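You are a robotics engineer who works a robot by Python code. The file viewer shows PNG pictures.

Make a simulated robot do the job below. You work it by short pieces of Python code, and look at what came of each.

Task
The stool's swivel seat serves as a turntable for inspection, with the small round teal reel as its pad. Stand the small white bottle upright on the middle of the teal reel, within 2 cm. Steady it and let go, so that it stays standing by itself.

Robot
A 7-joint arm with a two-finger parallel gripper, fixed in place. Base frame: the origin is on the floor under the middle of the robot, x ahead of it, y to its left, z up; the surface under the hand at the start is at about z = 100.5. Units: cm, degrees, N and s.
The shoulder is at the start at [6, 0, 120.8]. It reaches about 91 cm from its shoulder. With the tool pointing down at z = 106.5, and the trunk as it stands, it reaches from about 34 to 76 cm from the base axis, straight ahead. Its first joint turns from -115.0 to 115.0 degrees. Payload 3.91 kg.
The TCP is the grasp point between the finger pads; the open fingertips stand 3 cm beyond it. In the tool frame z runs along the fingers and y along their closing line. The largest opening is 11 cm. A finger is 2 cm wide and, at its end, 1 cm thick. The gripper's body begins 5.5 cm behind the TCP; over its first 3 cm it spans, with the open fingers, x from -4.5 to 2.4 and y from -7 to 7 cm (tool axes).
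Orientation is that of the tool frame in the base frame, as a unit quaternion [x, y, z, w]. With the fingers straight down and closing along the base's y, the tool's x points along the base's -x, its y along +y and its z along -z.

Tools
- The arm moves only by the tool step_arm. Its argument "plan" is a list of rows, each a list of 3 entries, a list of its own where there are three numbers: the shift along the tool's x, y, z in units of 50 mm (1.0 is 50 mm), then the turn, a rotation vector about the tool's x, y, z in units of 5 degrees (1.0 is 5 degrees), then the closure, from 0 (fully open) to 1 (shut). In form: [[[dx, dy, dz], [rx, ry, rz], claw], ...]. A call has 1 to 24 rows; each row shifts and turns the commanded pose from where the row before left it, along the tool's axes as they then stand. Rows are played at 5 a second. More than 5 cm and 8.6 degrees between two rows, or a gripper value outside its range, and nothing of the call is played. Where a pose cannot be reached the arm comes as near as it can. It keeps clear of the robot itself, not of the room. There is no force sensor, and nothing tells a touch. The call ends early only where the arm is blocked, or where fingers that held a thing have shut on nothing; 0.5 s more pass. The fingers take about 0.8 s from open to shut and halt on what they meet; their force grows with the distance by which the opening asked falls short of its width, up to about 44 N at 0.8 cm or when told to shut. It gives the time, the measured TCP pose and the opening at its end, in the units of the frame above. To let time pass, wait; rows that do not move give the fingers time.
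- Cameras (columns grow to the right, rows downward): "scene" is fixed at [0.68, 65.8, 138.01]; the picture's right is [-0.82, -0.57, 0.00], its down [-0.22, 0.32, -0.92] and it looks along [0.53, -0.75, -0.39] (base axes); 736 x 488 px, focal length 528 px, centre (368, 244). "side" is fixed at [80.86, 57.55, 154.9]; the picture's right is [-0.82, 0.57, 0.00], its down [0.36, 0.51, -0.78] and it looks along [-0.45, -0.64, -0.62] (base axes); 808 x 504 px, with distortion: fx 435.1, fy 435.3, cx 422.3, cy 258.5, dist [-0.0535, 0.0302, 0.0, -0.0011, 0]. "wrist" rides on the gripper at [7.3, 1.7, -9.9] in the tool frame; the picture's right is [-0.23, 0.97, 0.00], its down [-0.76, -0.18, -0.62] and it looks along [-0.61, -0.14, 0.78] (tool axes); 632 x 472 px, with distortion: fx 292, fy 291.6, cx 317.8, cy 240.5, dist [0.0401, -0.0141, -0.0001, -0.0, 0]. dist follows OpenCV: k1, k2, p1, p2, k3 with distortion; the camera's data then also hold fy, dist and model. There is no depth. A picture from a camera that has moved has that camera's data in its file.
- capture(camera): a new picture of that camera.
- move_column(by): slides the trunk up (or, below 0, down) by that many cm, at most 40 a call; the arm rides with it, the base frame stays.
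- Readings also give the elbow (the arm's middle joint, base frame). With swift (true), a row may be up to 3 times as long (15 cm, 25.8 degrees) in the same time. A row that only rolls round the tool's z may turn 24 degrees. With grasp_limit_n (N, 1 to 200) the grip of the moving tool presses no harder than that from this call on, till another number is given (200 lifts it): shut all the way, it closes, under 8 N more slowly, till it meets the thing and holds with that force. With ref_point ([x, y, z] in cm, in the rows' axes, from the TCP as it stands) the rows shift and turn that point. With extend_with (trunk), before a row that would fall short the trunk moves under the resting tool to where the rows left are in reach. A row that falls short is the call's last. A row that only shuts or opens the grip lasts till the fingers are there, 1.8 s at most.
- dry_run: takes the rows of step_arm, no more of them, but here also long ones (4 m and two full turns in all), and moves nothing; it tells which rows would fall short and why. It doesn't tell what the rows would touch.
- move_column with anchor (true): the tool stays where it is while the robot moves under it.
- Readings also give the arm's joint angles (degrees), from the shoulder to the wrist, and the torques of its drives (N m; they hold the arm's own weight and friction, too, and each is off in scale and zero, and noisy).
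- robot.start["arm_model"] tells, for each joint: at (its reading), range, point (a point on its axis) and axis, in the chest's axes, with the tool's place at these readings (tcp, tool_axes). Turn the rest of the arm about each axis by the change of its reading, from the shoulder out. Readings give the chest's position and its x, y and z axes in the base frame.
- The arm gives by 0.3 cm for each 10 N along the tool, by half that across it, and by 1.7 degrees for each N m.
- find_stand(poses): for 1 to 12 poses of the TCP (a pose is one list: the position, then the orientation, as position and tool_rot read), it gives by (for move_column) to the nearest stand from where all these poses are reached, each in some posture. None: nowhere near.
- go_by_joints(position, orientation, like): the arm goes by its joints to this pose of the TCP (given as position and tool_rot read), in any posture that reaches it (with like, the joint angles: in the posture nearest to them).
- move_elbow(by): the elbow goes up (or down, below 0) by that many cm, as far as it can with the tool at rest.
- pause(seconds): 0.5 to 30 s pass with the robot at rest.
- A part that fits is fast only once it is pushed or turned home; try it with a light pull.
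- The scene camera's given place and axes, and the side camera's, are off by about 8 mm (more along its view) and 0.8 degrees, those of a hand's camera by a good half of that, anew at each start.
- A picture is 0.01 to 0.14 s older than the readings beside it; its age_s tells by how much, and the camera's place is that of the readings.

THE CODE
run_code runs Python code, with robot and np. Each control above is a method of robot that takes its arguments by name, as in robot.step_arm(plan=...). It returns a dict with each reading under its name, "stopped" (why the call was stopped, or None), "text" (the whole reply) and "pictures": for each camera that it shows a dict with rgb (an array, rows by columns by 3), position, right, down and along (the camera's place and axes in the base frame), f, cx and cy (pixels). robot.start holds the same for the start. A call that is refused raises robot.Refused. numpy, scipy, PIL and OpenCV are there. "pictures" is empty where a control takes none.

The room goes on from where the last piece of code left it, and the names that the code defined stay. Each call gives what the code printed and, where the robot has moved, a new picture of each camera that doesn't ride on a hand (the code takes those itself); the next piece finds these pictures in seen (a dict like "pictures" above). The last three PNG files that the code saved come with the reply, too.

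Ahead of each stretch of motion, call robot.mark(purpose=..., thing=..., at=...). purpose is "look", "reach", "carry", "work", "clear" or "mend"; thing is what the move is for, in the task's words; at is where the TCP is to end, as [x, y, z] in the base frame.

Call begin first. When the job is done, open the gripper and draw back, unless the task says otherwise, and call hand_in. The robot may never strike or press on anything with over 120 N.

Request:
begin()

```text
The code runs in /workdir/runs/start0.
clock: 0.0
position: [44.41, -15.61, 122.02]
tool_rot: [0.0, 1.0, -0.001, 0.0]
width: 10.99
joint angles: [44.5, 16.6, 27.4, 109.6, -9.1, 55.9, -13.0]
joint torques: [-0.15, -13.54, 1.4, -6.89, 0.03, 0.16, -0.01]
elbow: [17.46, -8.86, 156.87]
trunk travel left (down, up): [-79.3, 19.7]
chest position: [0.03, 0.03, 120.77]
chest axes: [[1.0, -0.0004, -0.0002], [0.0004, 1.0, 0.0], [0.0002, 0.0, 1.0]]
at 0 s; pictures: scene, side
```

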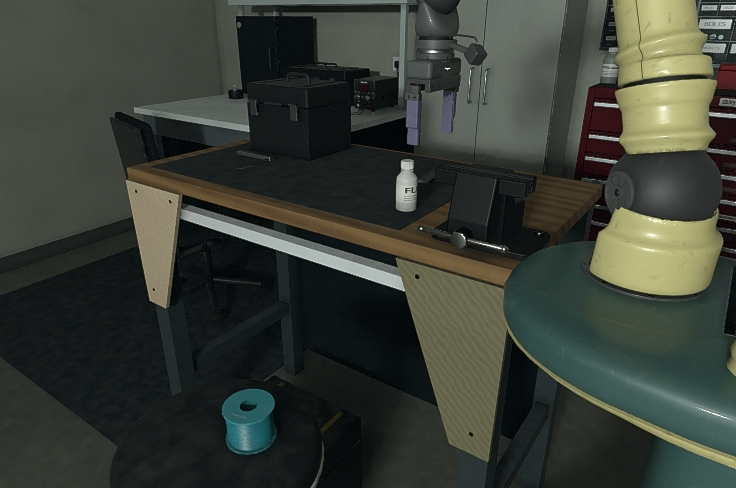

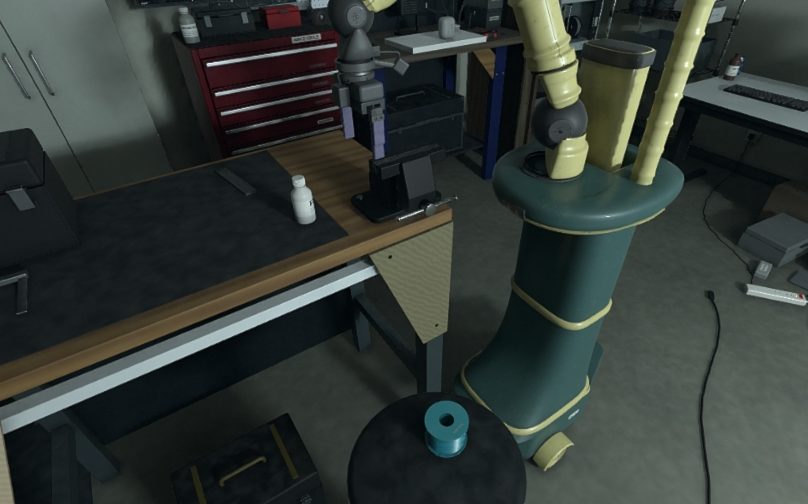

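```python
import cv2, pprint
from PIL import Image
s=robot.start
print({k:v for k,v in s.items() if k not in('pictures',)})
for k,p in s['pictures'].items():
    print(k,{a:b for a,b in p.items() if a!='rgb'})
w=robot.capture(camera='wrist')
print({a:b for a,b in w['pictures']['wrist'].items() if a!='rgb'})
W0=w['pictures']['wrist']
Image.fromarray(W0['rgb']).save('w0.png')
def crop(p,box,sc,name=None,gain=1.0):
    im=Image.fromarray(np.clip(p['rgb'].astype(float)*gain,0,255).astype(np.uint8)).crop(box)
    im=im.resize((im.width*sc,im.height*sc),Image.BICUBIC)
    if name: im.save(name)
    return im
def tile(ims,name):
    H=max(i.height for i in ims);Wd=sum(i.width for i in ims)
    o=Image.new('RGB',(Wd,H));x=0
    for i in ims:o.paste(i,(x,0));x+=i.width
    o.save(name)
S0=s['pictures']['scene'];D0=s['pictures']['side']
tile([crop(S0,(380,145,440,225),10),crop(D0,(275,160,335,240),10)],'b.png')
tile([crop(S0,(210,380,290,460),8,gain=1.4),crop(D0,(405,390,485,470),8,gain=1.4)],'r.png')
```

```text
{'stopped': None, 'text': 'clock: 0.0\nposition: [44.41, -15.61, 122.02]\ntool_rot: [0.0, 1.0, -0.001, 0.0]\nwidth: 10.99\njoint angles: [44.5, 16.6, 27.4, 109.6, -9.1, 55.9, -13.0]\njoint torques: [-0.15, -13.54, 1.4, -6.89, 0.03, 0.16, -0.01]\nelbow: [17.46, -8.86, 156.87]\ntrunk travel left (down, up): [-79.3, 19.7]\nchest position: [0.03, 0.03, 120.77]\nchest axes: [[1.0, -0.0004, -0.0002], [0.0004, 1.0, 0.0], [0.0002, 0.0, 1.0]]', 'clock': 0.0, 'position': [44.41, -15.61, 122.02], 'tool_rot': [0.0, 1.0, -0.001, 0.0], 'width': 10.99, 'joint angles': [44.5, 16.6, 27.4, 109.6, -9.1, 55.9, -13.0], 'joint torques': [-0.15, -13.54, 1.4, -6.89, 0.03, 0.16, -0.01], 'elbow': [17.46, -8.86, 156.87], 'trunk travel left (down, up)': [-79.3, 19.7], 'chest position': [0.03, 0.03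, 120.77], 'chest axes': [[1.0, -0.0004, -0.0002], [0.0004, 1.0, 0.0], [0.0002, 0.0, 1.0]], 'arm_model': {'at': [44.5, 16.61, 27.36, 109.57, -9.13, 55.94, -12.96], 'range': [[-112.0, 112.0], [-18.0, 155.0], [-147.0, 147.0], [2.0, 147.0], [-164.0, 164.0], [-115.0, 115.0], [-172.0, 172.0]], 'point': [[5.98, 0.0, -9.98], [5.98, 0.0, 0.02], [8.36, -2.34, 11.19], [17.38, -8.79, 36.3], [27.32, -11.69, 33.79], [44.42, -15.63, 21.93], [44.42, -15.63, 14.93]], 'axis': [[0.0002, 0.0, -1.0], [0.7009, 0.7133, 0.0001], [0.2037, -0.2003, 0.9583], [0.3083, 0.9422, 0.1314], [0.8073, -0.1861, -0.56], [0.2246, 0.9744, 0.0], [0.0002, -0.0001, -1.0]], 'slides': [False, False, False, False, False, False, False], 'tcp': [44.42, -15.64, 1.43], 'tool_axes': [[-1.0, 0.0003, -0.0002], [0.0003, 1.0, -0.0001], [0.0002, -0.0001, -1.0]]}}
scene {'position': array([  0.68,  65.8 , 138.01]), 'right': array([-0.8188, -0.5741,  0.    ]), 'down': array([-0.2229,  0.3179, -0.9216]), 'along': array([ 0.5291, -0.7546, -0.3882]), 'f': 528.1, 'cx': 368.0, 'cy': 244.0, 'age_s': 0.092}
wrist {'position': array([ 37.14, -13.94, 132.04]), 'right': array([0.2275, 0.9738, 0.0011]), 'down': array([ 0.7624, -0.1788,  0.622 ]), 'along': array([ 0.6059, -0.1406, -0.783 ]), 'f': 292.0, 'cx': 317.8, 'cy': 240.5, 'fy': 291.6, 'dist': array([ 0.0401, -0.0141, -0.0001, -0.    ,  0.    ]), 'model': 'radial', 'age_s': 0.045}
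side {'position': array([ 80.86,  57.55, 154.9 ]), 'right': array([-0.8196,  0.5729,  0.    ]), 'down': array([ 0.3567,  0.5103, -0.7826]), 'along': array([-0.4483, -0.6414, -0.6226]), 'f': 435.1, 'cx': 422.3, 'cy': 258.5, 'fy': 435.3, 'dist': array([-0.0535,  0.0302,  0.    , -0.0011,  0.    ]), 'model': 'radial', 'age_s': 0.079}
{'position': array([ 37.14, -13.94, 132.04]), 'right': array([0.2275, 0.9738, 0.0011]), 'down': array([ 0.7624, -0.1788,  0.622 ]), 'along': array([ 0.6059, -0.1406, -0.783 ]), 'f': 292.0, 'cx': 317.8, 'cy': 240.5, 'fy': 291.6, 'dist': array([ 0.0401, -0.0141, -0.0001, -0.    ,  0.    ]), 'model': 'radial', 'age_s': 0.045}
at 0 s; pictures: w0.png, b.png, r.png
```

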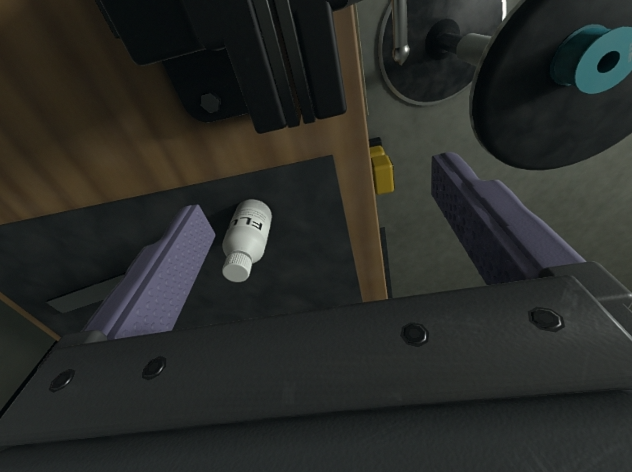

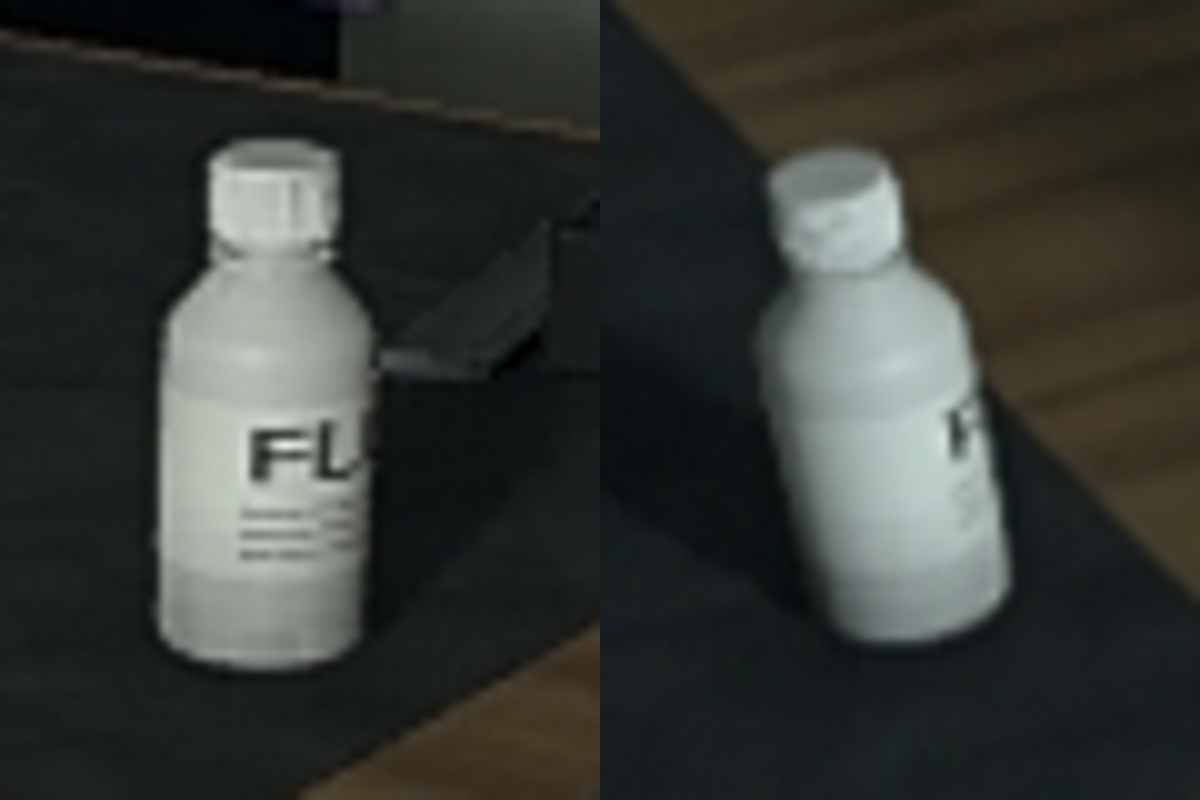

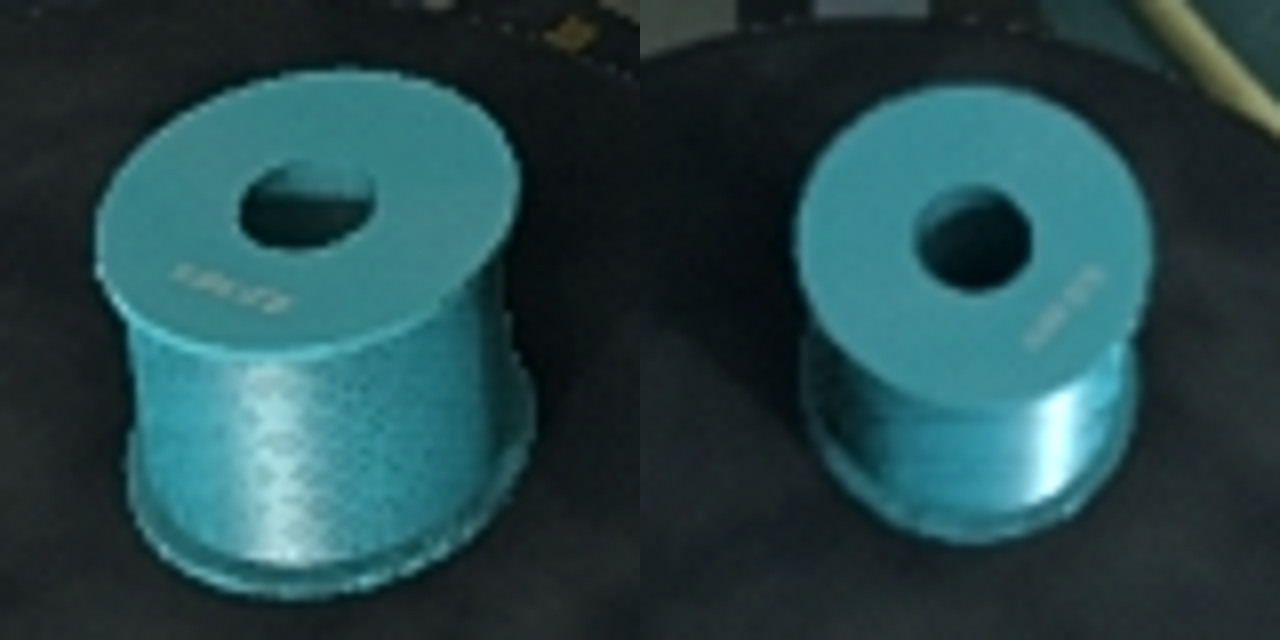

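```python
def K(p):
    return np.array([[p['f'],0,p['cx']],[0,p.get('fy',p['f']),p['cy']],[0,0,1.]]), np.array(p.get('dist',np.zeros(5)),float)
def Rm(p): return np.array([p['right'],p['down'],p['along']],float)
def ray(p,uv):
    k,d=K(p)
    xy=cv2.undistortPoints(np.array([[uv]],float),k,d)[0,0]
    v=Rm(p).T@np.array([xy[0],xy[1],1]);return np.array(p['position'],float),v/np.linalg.norm(v)
def proj(p,X):
    X=np.atleast_2d(np.array(X,float));c=(X-p['position'])@Rm(p).T
    k,d=K(p)
    return cv2.projectPoints(c,np.zeros(3),np.zeros(3),k,d)[0][:,0]
def tri(obs):
    A=np.zeros((3,3));b=np.zeros(3);rs=[]
    for p,uv in obs:
        o,v=ray(p,uv);M=np.eye(3)-np.outer(v,v);A+=M;b+=M@o;rs.append((o,M))
    X=np.linalg.solve(A,b)
    return X.round(2),[round(float(np.linalg.norm(M@(X-o))),2) for o,M in rs]
def onz(p,uv,z):
    o,v=ray(p,uv);return (o+v*(z-o[2])/v[2]).round(2)
capS=(380+27.5-.5,145+15.8-.5);capD=(275+23.2-.5,160+17.5-.5)
reS=(210+307/8-.5,380+205/8-.5);reD=(405+(974-640)/8-.5,390+238/8-.5)
print('cap',tri([(S0,capS),(D0,capD)]),tri([(S0,capS),(D0,capD),(W0,(235,271.5))]))
print('reel',tri([(S0,reS),(D0,reD)]),tri([(S0,reS),(D0,reD),(W0,(608,61))]))
print('base',onz(S0,(405.7,207.6),100.5),onz(D0,(306,218),100.5))
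tile([crop(W0,(205,190,290,290),8),crop(W0,(532,10,632,110),8)],'w.png')
import time
time.sleep(2)
S1=robot.capture(camera='scene');print(S1['clock']);S1=S1['pictures']['scene']
tile([crop(S0,(100,360,340,488),3,gain=2),crop(S1,(100,360,340,488),3,gain=2)],'r.png')
crop(D0,(300,280,620,504),4,'d.png',gain=2)
```

```text
cap (array([ 55.11, -25.43, 111.58]), [0.36, 0.36]) (array([ 55.11, -26.12, 111.39]), [0.42, 0.51, 0.32])
reel (array([52.6 , 24.27, 84.13]), [0.72, 0.72]) (array([52.61, 24.1 , 83.9 ]), [0.71, 0.76, 0.15])
base [ 56.83 -28.65 100.5 ] [ 54.94 -25.87 100.5 ]
Traceback (most recent call last):
  File "code2", line 29, in <module>
    S1=robot.capture(camera='scene');print(S1['clock']);S1=S1['pictures']['scene']
                                           ~~^^^^^^^^^
KeyError: 'clock'
at 0 s; pictures: w.png
```

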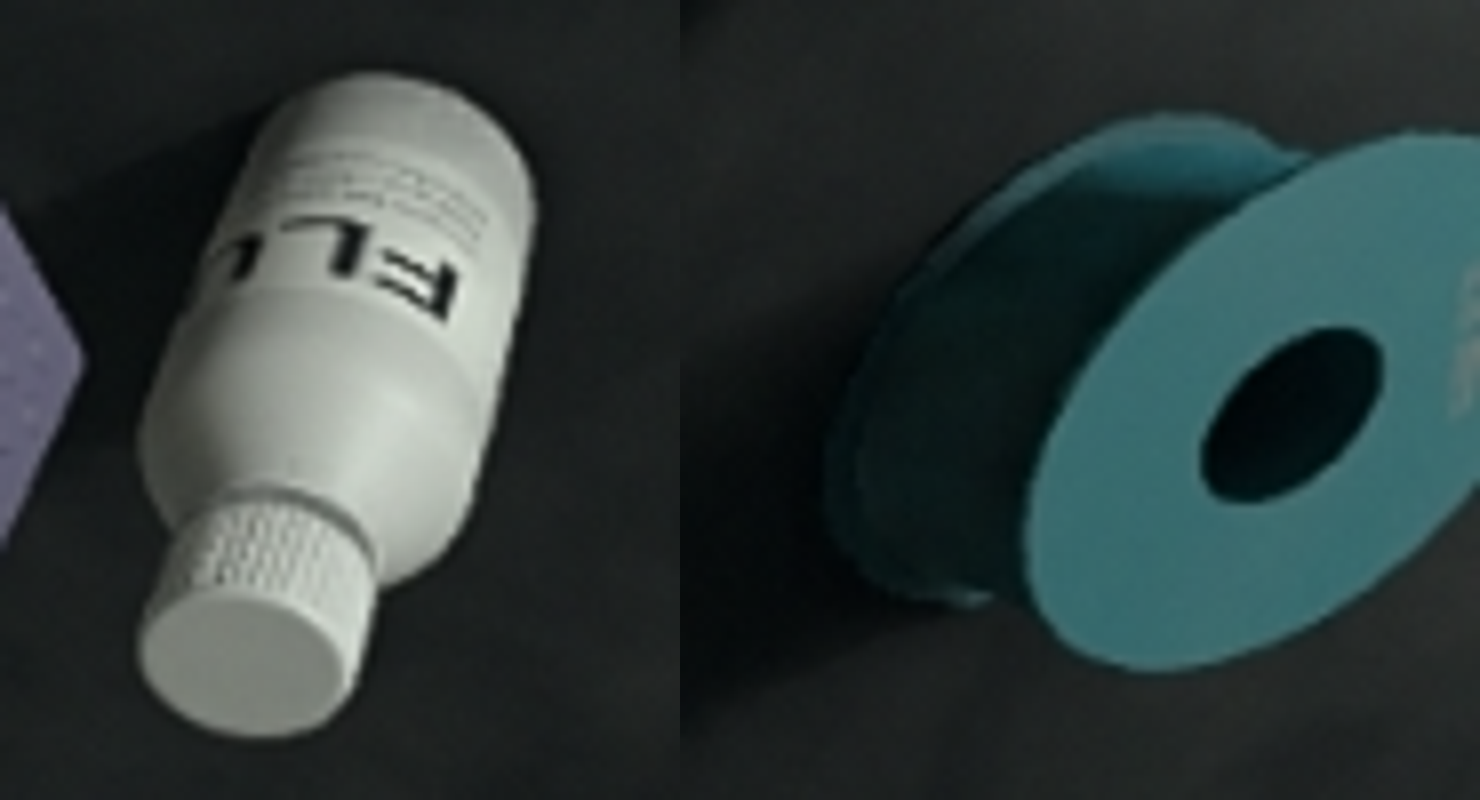

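```python
time.sleep(2)
S1=robot.capture(camera='scene');print(S1['text']);S1=S1['pictures']['scene']
tile([crop(S0,(100,360,340,488),3,gain=2),crop(S1,(100,360,340,488),3,gain=2)],'r.png')
crop(D0,(300,280,620,504),4,'d.png',gain=2)
crop(D0,(260,0,500,260),4,'e.png',gain=2)
```

```text
taken
at 0 s; pictures: r.png, d.png, e.png
```

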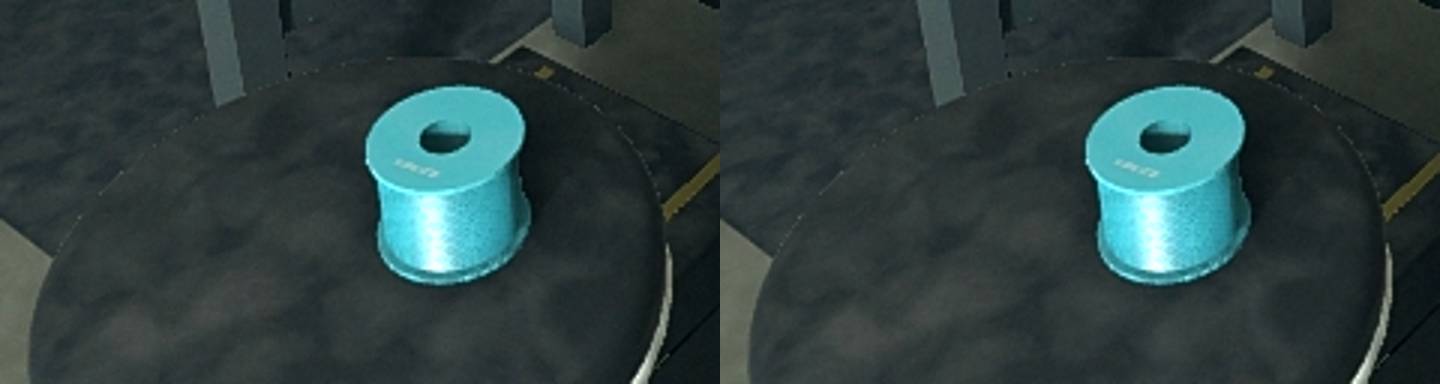

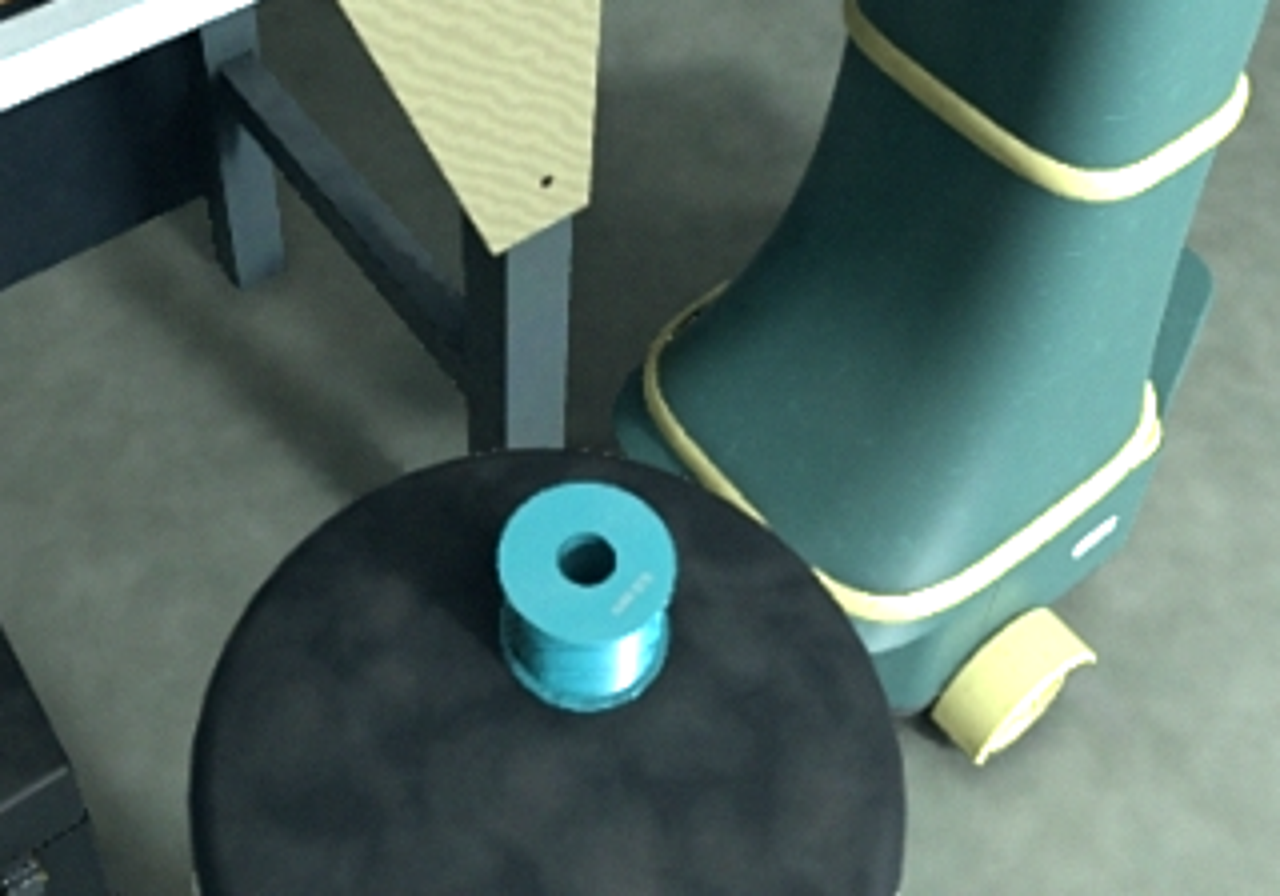

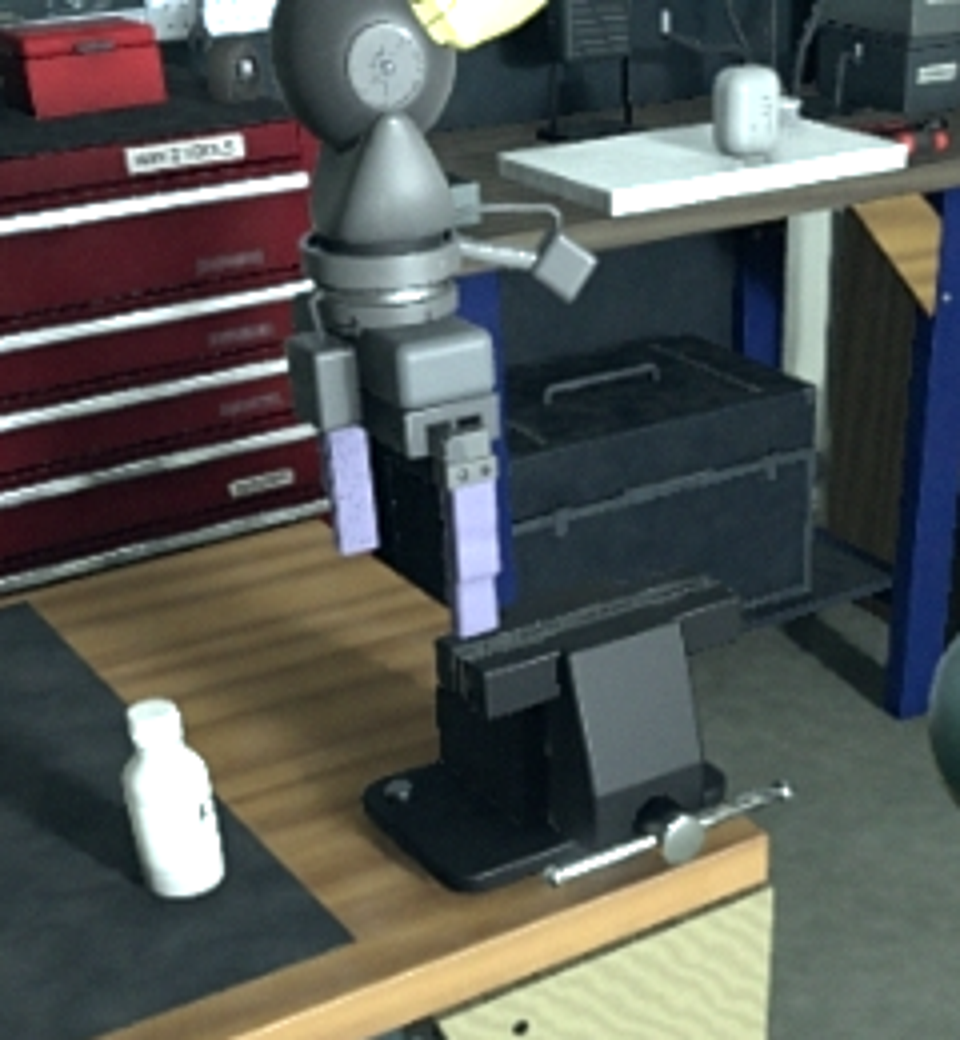

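```python
from scipy.spatial.transform import Rotation as Rot
from scipy.optimize import least_squares
print('mat corner',tri([(D0,(260+354/4-.5,941/4-.5)),(W0,(333,154.5))]), onz(W0,(333,154.5),100.5))
print('vise top',tri([(D0,(260+487/4-.5,680/4-.5)),(W0,(346,112))]))
for z in (110.8,111.4,112): print('cap',onz(W0,(205+242/8-.5,190+664/8-.5),z))
def circ(c,r,n=90):
    t=np.linspace(0,2*np.pi,n);return np.c_[c[0]+r*np.cos(t),c[1]+r*np.sin(t),np.full(n,c[2])]
def over(p,box,sc,cs,gain=1.):
    im=np.array(crop(p,box,sc,gain=gain))
    for c,r in cs:
        uv=(proj(p,circ(c,r))+.5-np.array(box[:2]))*sc
        cv2.polylines(im,[uv.round().astype(np.int32)],True,(255,0,0),1)
    return Image.fromarray(im)
bx,by=onz(W0,(205+242/8-.5,190+664/8-.5),111.4)[:2]
over(W0,(205,190,290,290),8,[((bx,by,111.4),1.3),((bx,by,100.6),2.2),((bx,by,107.5),2.2)]).save('o.png')
def rows_to(cur,pts,claw):
    R=Rot.from_quat([0,1,0,0]).as_matrix();out=[];c=np.array(cur,float)
    for q in pts:
        q=np.array(q,float);out.append([list(map(float,R.T@(q-c)/5)),[0,0,0],claw]);c=q
    return out
print(robot.dry_run(plan=rows_to(s['position'],[(55,-26,117),(55,-26,107.3),(55,-26,116),(53,10,114),(52.6,24,97),(52.6,24,90.5)],0))['text'])
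```

```text
mat corner (array([ 50.  , -15.08, 100.13]), [0.16, 0.16]) [ 50.   -15.17 100.5 ]
vise top (array([ 41.89, -13.26, 114.15]), [0.28, 0.28])
cap [ 55.69 -26.89 110.8 ]
cap [ 55.17 -26.52 111.4 ]
cap [ 54.64 -26.16 112.  ]
every row is in reach
at 0 s; pictures: scene, side, o.png
```

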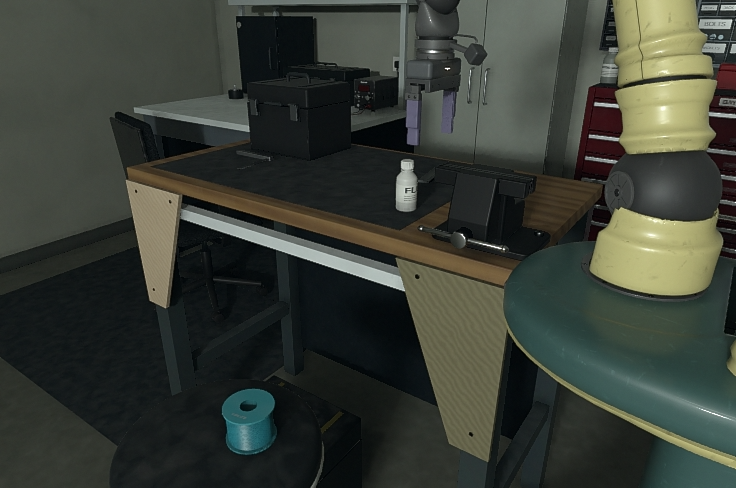

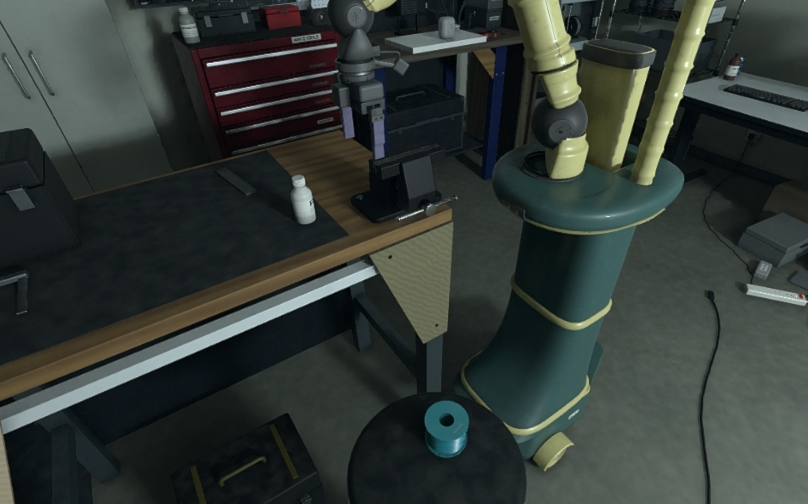

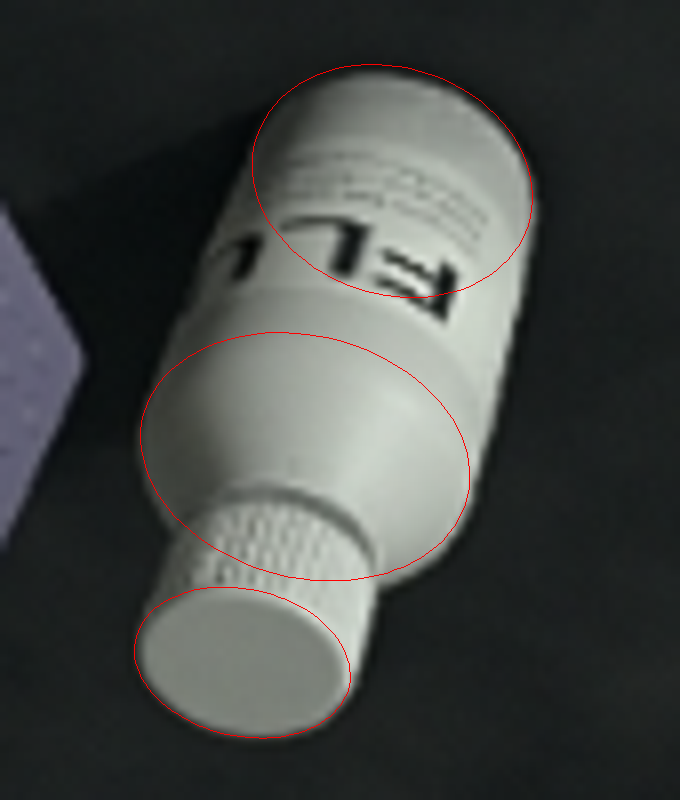

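```python
from scipy.interpolate import BPoly
def smooth(ctrl,n):
    ctrl=np.array(ctrl,float)
    B=BPoly(ctrl[:,None,:],[0,1]);u=np.linspace(0,1,600);P=B(u)
    L=np.r_[0,np.cumsum(np.linalg.norm(np.diff(P,axis=0),axis=1))]
    t=np.arange(1,n+1)/n;sv=(3*t**2-2*t**3)*L[-1]
    return np.c_[[np.interp(sv,L,P[:,i]) for i in range(3)]].T
cmd=np.array(s['position'])
def go(ctrl,n,claw,**kw):
    global cmd,last
    pts=smooth([cmd]+list(ctrl),n)
    last=robot.step_arm(plan=rows_to(cmd,pts,claw),**kw);cmd=pts[-1]
    print(last['text'],last['stopped']);return last
robot.mark(purpose='reach',thing='small white bottle',at=[55.2,-26.3,107.2])
go([(52,-23.5,121.5),(55.2,-26.3,119.5),(55.2,-26.3,116)],9,0)
W1=robot.capture(camera='wrist')['pictures']['wrist'];P1=last
Image.fromarray(W1['rgb']).resize((1264,944),Image.BICUBIC).save('w1.png')
```

```text
clock: 2.3
position: [55.27, -26.23, 116.28]
tool_rot: [0.0, 1.0, -0.001, 0.0]
width: 10.99
joint angles: [41.1, 39.7, 21.9, 81.7, -15.8, 61.6, -16.3]
joint torques: [0.25, -21.03, 2.11, -6.85, -0.08, 0.08, -0.01]
elbow: [27.47, -17.13, 148.19]
joints allow a turn about the tool's z of: [240.0, -180.0]
trunk travel left (down, up): [-79.3, 19.7]
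chest position: [0.03, 0.03, 120.77]
chest axes: [[1.0, -0.0004, -0.0002], [0.0004, 1.0, 0.0], [0.0002, 0.0, 1.0]] None
at 2 s; pictures: scene, side, w1.png
```

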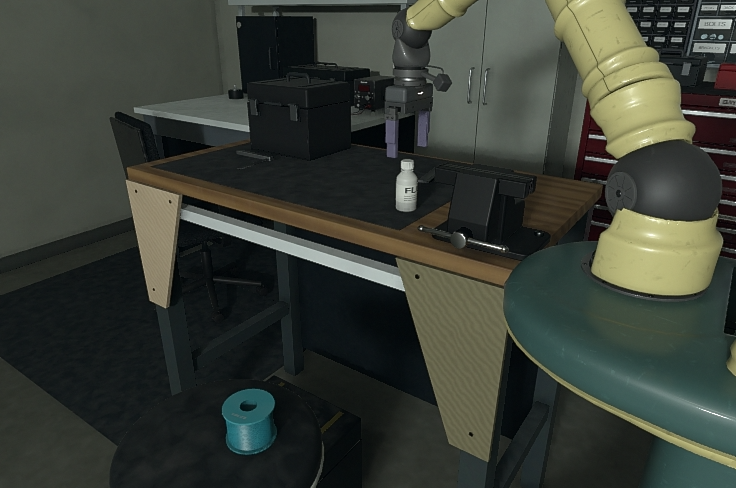

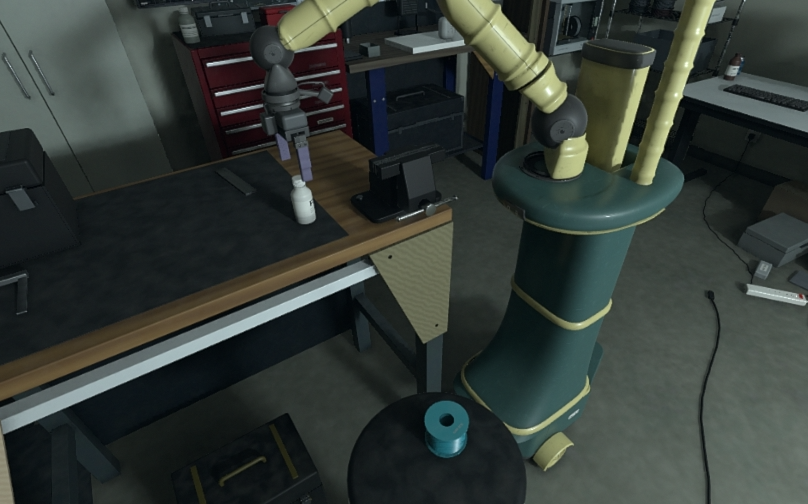

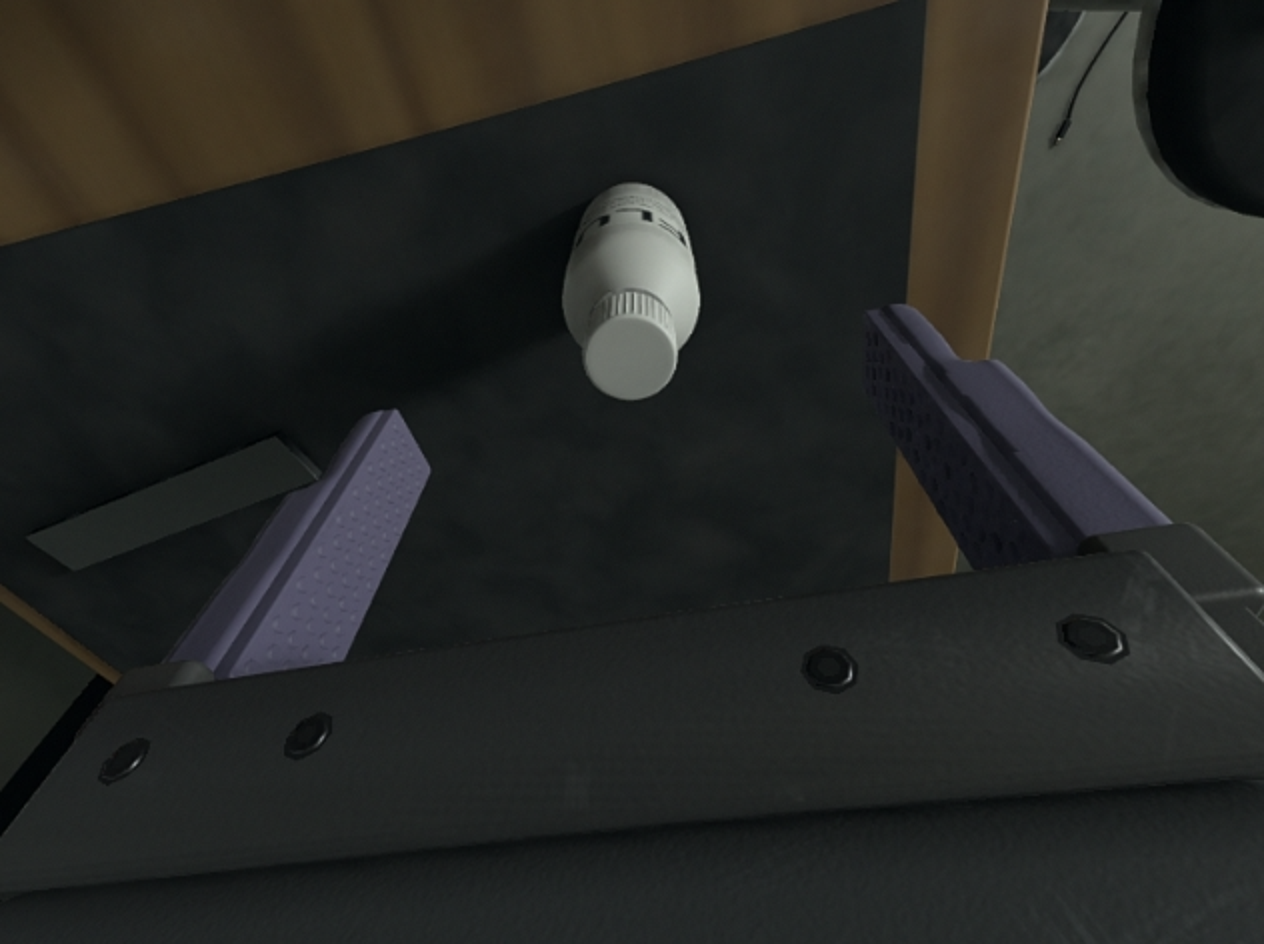

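```python
SS1=seen['scene'];DD1=seen['side']
c0=(205+242/8-.5,190+663/8-.5);c1=(630.5/2-.5,357.5/2-.5)
print(tri([(W0,c0),(W1,c1)]))
print('strip',tri([(W0,(46.5,301.5)),(W1,(27/2-.5,538/2-.5))]))
T=np.array(P1['position'])
tips=np.array([T+[dx,dy,-3] for dy in(-5.5,5.5) for dx in(-1,1)])
print((proj(W1,tips)+.5)*2)
for uv in [(395,409),(431,469),(866,311),(866,378)]:
    print(onz(W1,np.array(uv)/2-.5,T[2]-3)-T)
tile([crop(W1,(170,190,230,250),10,gain=2),crop(W1,(415,140,475,210),10,gain=2.5)],'f.png')
X=tri([(W0,c0),(W1,c1)])[0]
over(W1,(270,80,360,210),7,[(X,1.3),((X[0],X[1],100.7),2.2),((X[0],X[1],108),2.25)]).save('o.png')
```

```text
(array([ 55.01, -26.31, 111.67]), [0.1, 0.1])
strip (array([ 64.04, -65.36, 100.25]), [0.05, 0.05])
[[411.93148898 401.88480636]
 [445.88872292 463.61625666]
 [859.17752604 305.63477877]
 [858.51960337 382.25727177]]
[-0.9  -6.01 -3.  ]
[ 1.08 -5.98 -3.  ]
[-0.84  5.65 -3.  ]
[ 0.92  5.68 -3.  ]
at 2 s; pictures: f.png, o.png
```

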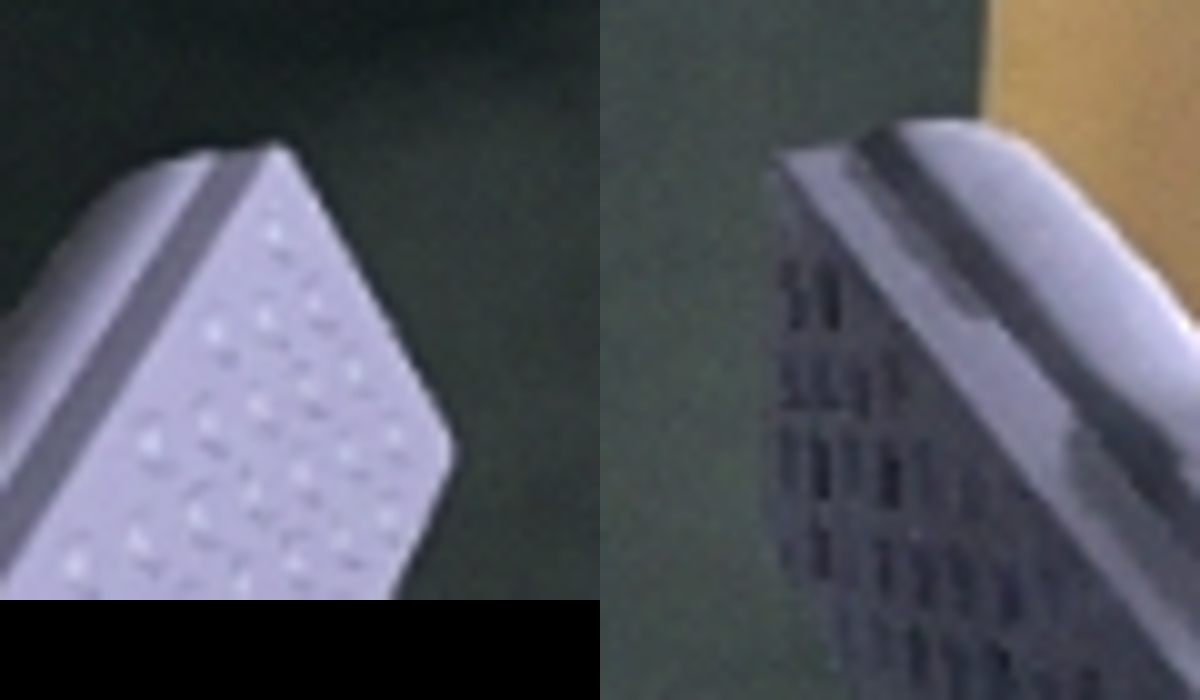

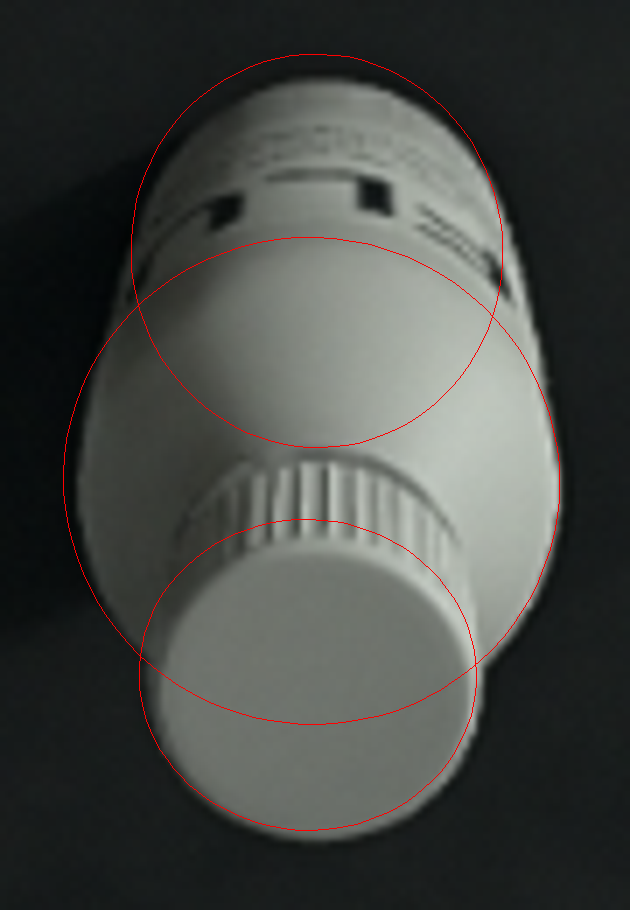

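```python
robot.mark(purpose='reach',thing='small white bottle',at=[55.25,-26.25,107.0])
pts=smooth([cmd,(55.25,-26.27,106.8)],7)
plan=rows_to(cmd,pts,0.3)+[[[0,0,0],[0,0,0],1.0]]
last=robot.step_arm(plan=plan,grasp_limit_n=20);cmd=pts[-1]
print(last['text'],last['stopped'])
W2=robot.capture(camera='wrist')['pictures']['wrist'];P2=last
Image.fromarray(W2['rgb']).resize((1264,944),Image.BICUBIC).save('w2.png')
```

```text
clock: 6.4
position: [55.34, -26.16, 106.97]
tool_rot: [0.0, 1.0, -0.001, 0.0]
width: 4.32
joint angles: [40.5, 46.8, 20.5, 86.8, -19.5, 49.9, -13.3]
joint torques: [-0.22, -22.01, 2.21, -6.72, 0.01, 0.04, 0.0]
elbow: [30.27, -19.16, 144.64]
joints allow a turn about the tool's z of: [240.0, -190.0]
trunk travel left (down, up): [-79.3, 19.7]
chest position: [0.04, 0.04, 120.77]
chest axes: [[1.0, 0.0002, -0.0002], [-0.0002, 1.0, -0.0001], [0.0002, 0.0001, 1.0]] None
at 6 s; pictures: scene, side, w2.png
```

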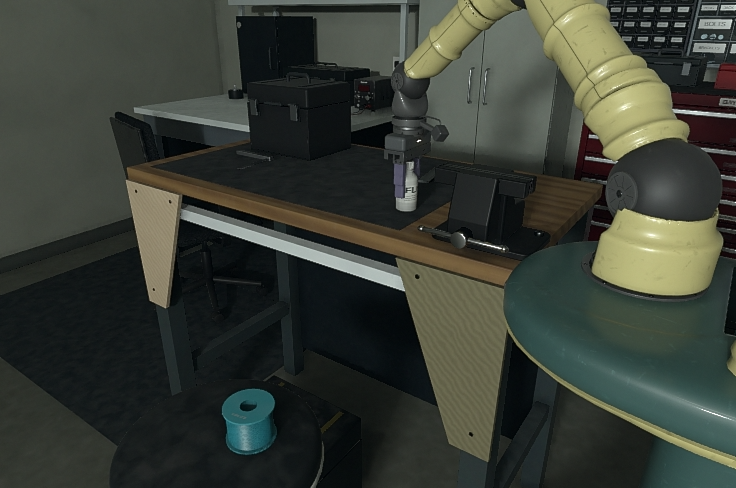

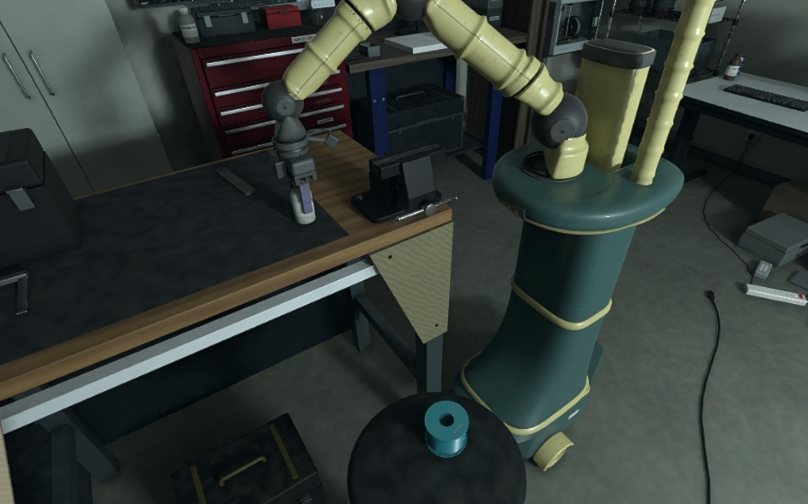

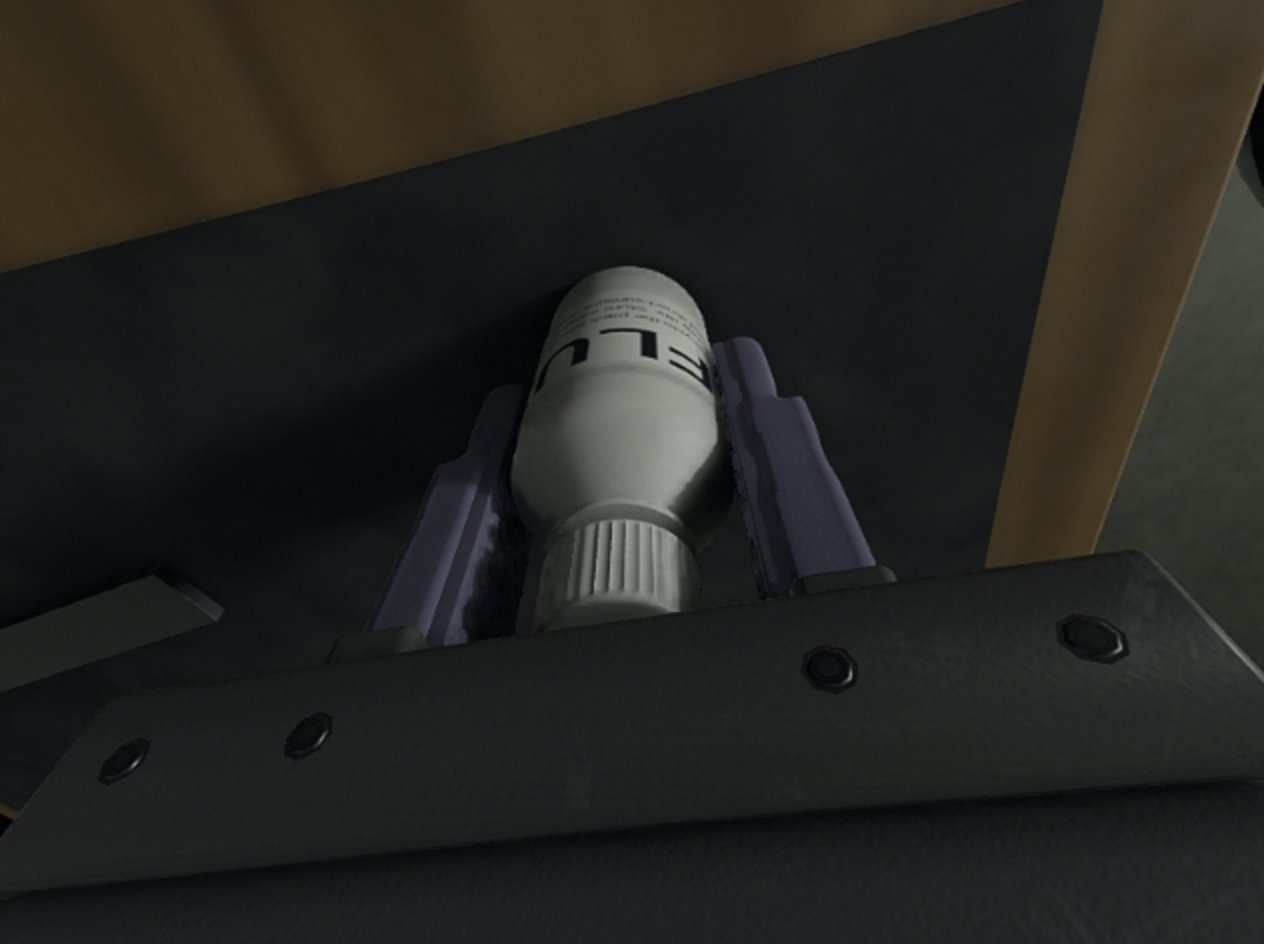

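```python
SS2=seen['scene'];DD2=seen['side']
robot.mark(purpose='carry',thing='small white bottle',at=[52.6,24.0,90.4])
go([(55.25,-26.27,119),(54.3,-4,115),(52.6,24,116),(52.6,24,96.5)],24,1.0)
W3=robot.capture(camera='wrist')['pictures']['wrist'];P3=last
Image.fromarray(W3['rgb']).resize((1264,944),Image.BICUBIC).save('w3.png')
```

```text
clock: 11.8
position: [52.53, 23.95, 96.78]
tool_rot: [0.0, 1.0, -0.001, 0.0]
width: 4.32
joint angles: [-16.7, 52.9, 16.0, 96.8, -23.6, 33.6, 46.4]
joint torques: [0.4, -23.24, 2.59, -5.23, 0.04, 0.21, -0.07]
elbow: [37.46, 10.34, 141.36]
joints allow a turn about the tool's z of: [190.0, -250.0]
trunk travel left (down, up): [-79.3, 19.7]
chest position: [-0.04, 0.03, 120.79]
chest axes: [[1.0, -0.0019, -0.0006], [0.0019, 1.0, -0.0003], [0.0006, 0.0003, 1.0]] None
at 12 s; pictures: scene, side, w3.png
```

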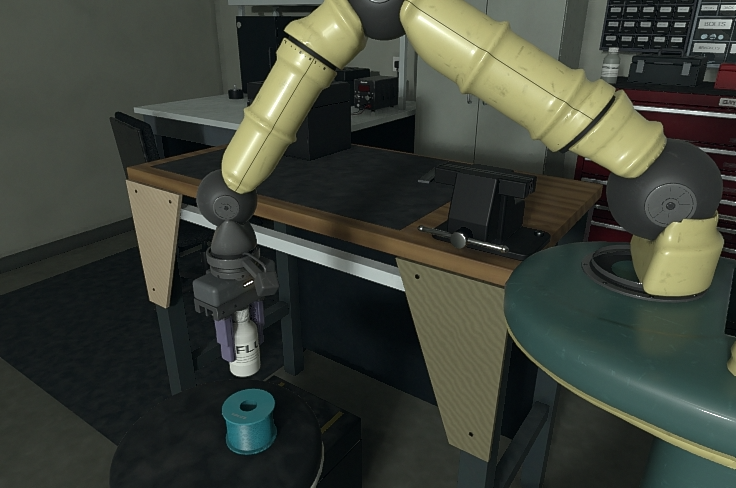

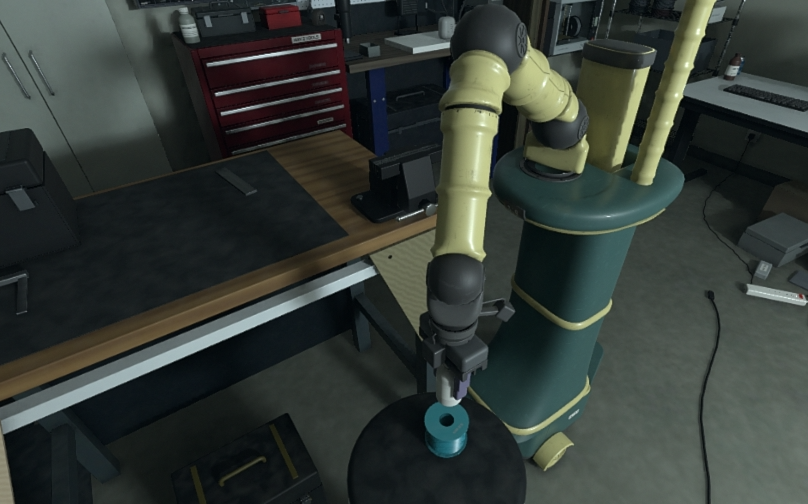

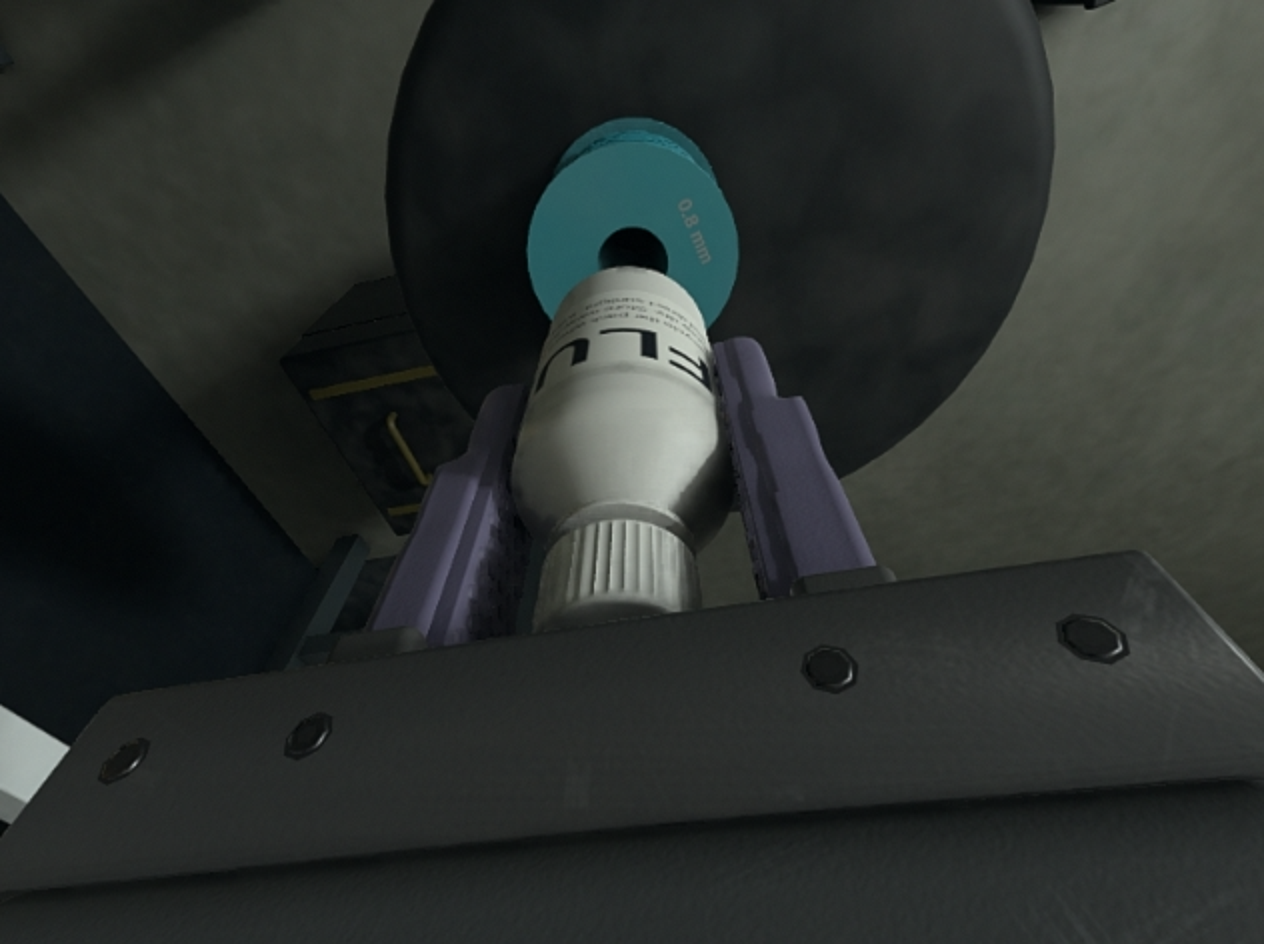

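```python
SS3=seen['scene'];DD3=seen['side']
from scipy.ndimage import map_coordinates
def edges(p,c,r,ang,rng=3,ch=1,sign=-1):
    # subpixel edge points near projected circle, along outward normal
    img=p['rgb'][...,ch].astype(float);out=[]
    for a in np.radians(ang):
        q=proj(p,[[c[0]+r*np.cos(a+d),c[1]+r*np.sin(a+d),c[2]] for d in(-.02,0,.02)])
        t=q[2]-q[0];n=np.array([t[1],-t[0]]);n/=np.linalg.norm(n)
        if n@(q[1]-proj(p,c)[0])<0:n=-n
        sv=np.arange(-rng,rng+.01,.1);xy=q[1]+sv[:,None]*n
        if xy[:,0].max()>img.shape[1]-2:continue
        f=lambda o:map_coordinates(img,[(xy+o*n)[:,1],(xy+o*n)[:,0]],order=1)
        g=sign*(f(.8)-f(-.8));i=g.argmax()
        if g[i]<15:continue
        m=(abs(sv-sv[i])<1.2)&(g>g[i]*.5)
        out.append(q[1]+n*(sv[m]@g[m])/g[m].sum())
    return np.array(out)
def fitc(p,E,z):
    P=np.array([(lambda o,v:o+v*(z-o[2])/v[2])(*ray(p,e)) for e in E])[:,:2]
    r=least_squares(lambda x:np.linalg.norm(P-x[:2],axis=1)-x[2],[*P.mean(0),2],loss='soft_l1',f_scale=.03)
    return r.x,np.std(r.fun)
hc={}
for nm,p,uv,ang in [('W0',W0,(532+(1292-680)/8-.5,10+415/8-.5),range(0,360,10)),('W3',W3,(316.3,130),range(75,262,6)),('S0',S0,reS,range(0,360,10)),('D0',D0,reD,range(0,360,10))]:
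    c=onz(p,uv,84.);r=1.3
    for it in range(2):
        x,e=fitc(p,edges(p,c,r,ang,sign=1,rng=2),84.);c=np.r_[x[:2],84.];r=x[2]
    hc[nm]=proj(p,c)[0];print(nm,'hole',x.round(3),round(e,3),hc[nm])
    x,e=fitc(p,edges(p,c,4.15,range(0,360,5),rng=3),84.);print('  rim',x.round(3),round(e,3))
print(tri([(W0,hc['W0']),(W3,hc['W3'])]))
tile([crop(SS3,(205,295,290,440),7),crop(DD3,(410,355,490,465),9)],'g.png')
tile([crop(W1,(125,205,175,255),12,gain=3),crop(W2,(65,272,125,322),12,gain=3)],'h.png')
```

```text
W0 hole [52.606 23.852  1.324] 0.013 [607.95803815  61.66876895]
  rim [52.598 23.837  4.013] 0.024
W3 hole [52.503 23.849  1.318] 0.015 [316.04328079 131.46557112]
  rim [52.49  23.851  4.001] 0.112
S0 hole [52.923 23.233  1.311] 0.024 [248.03260272 404.91309812]
  rim [52.867 23.329  4.059] 0.107
D0 hole [52.847 25.003  1.298] 0.12 [446.25051584 419.4324683 ]
  rim [52.861 25.031  4.015] 0.14
(array([52.56, 23.85, 83.99]), [0.05, 0.05])
at 12 s; pictures: g.png, h.png
```

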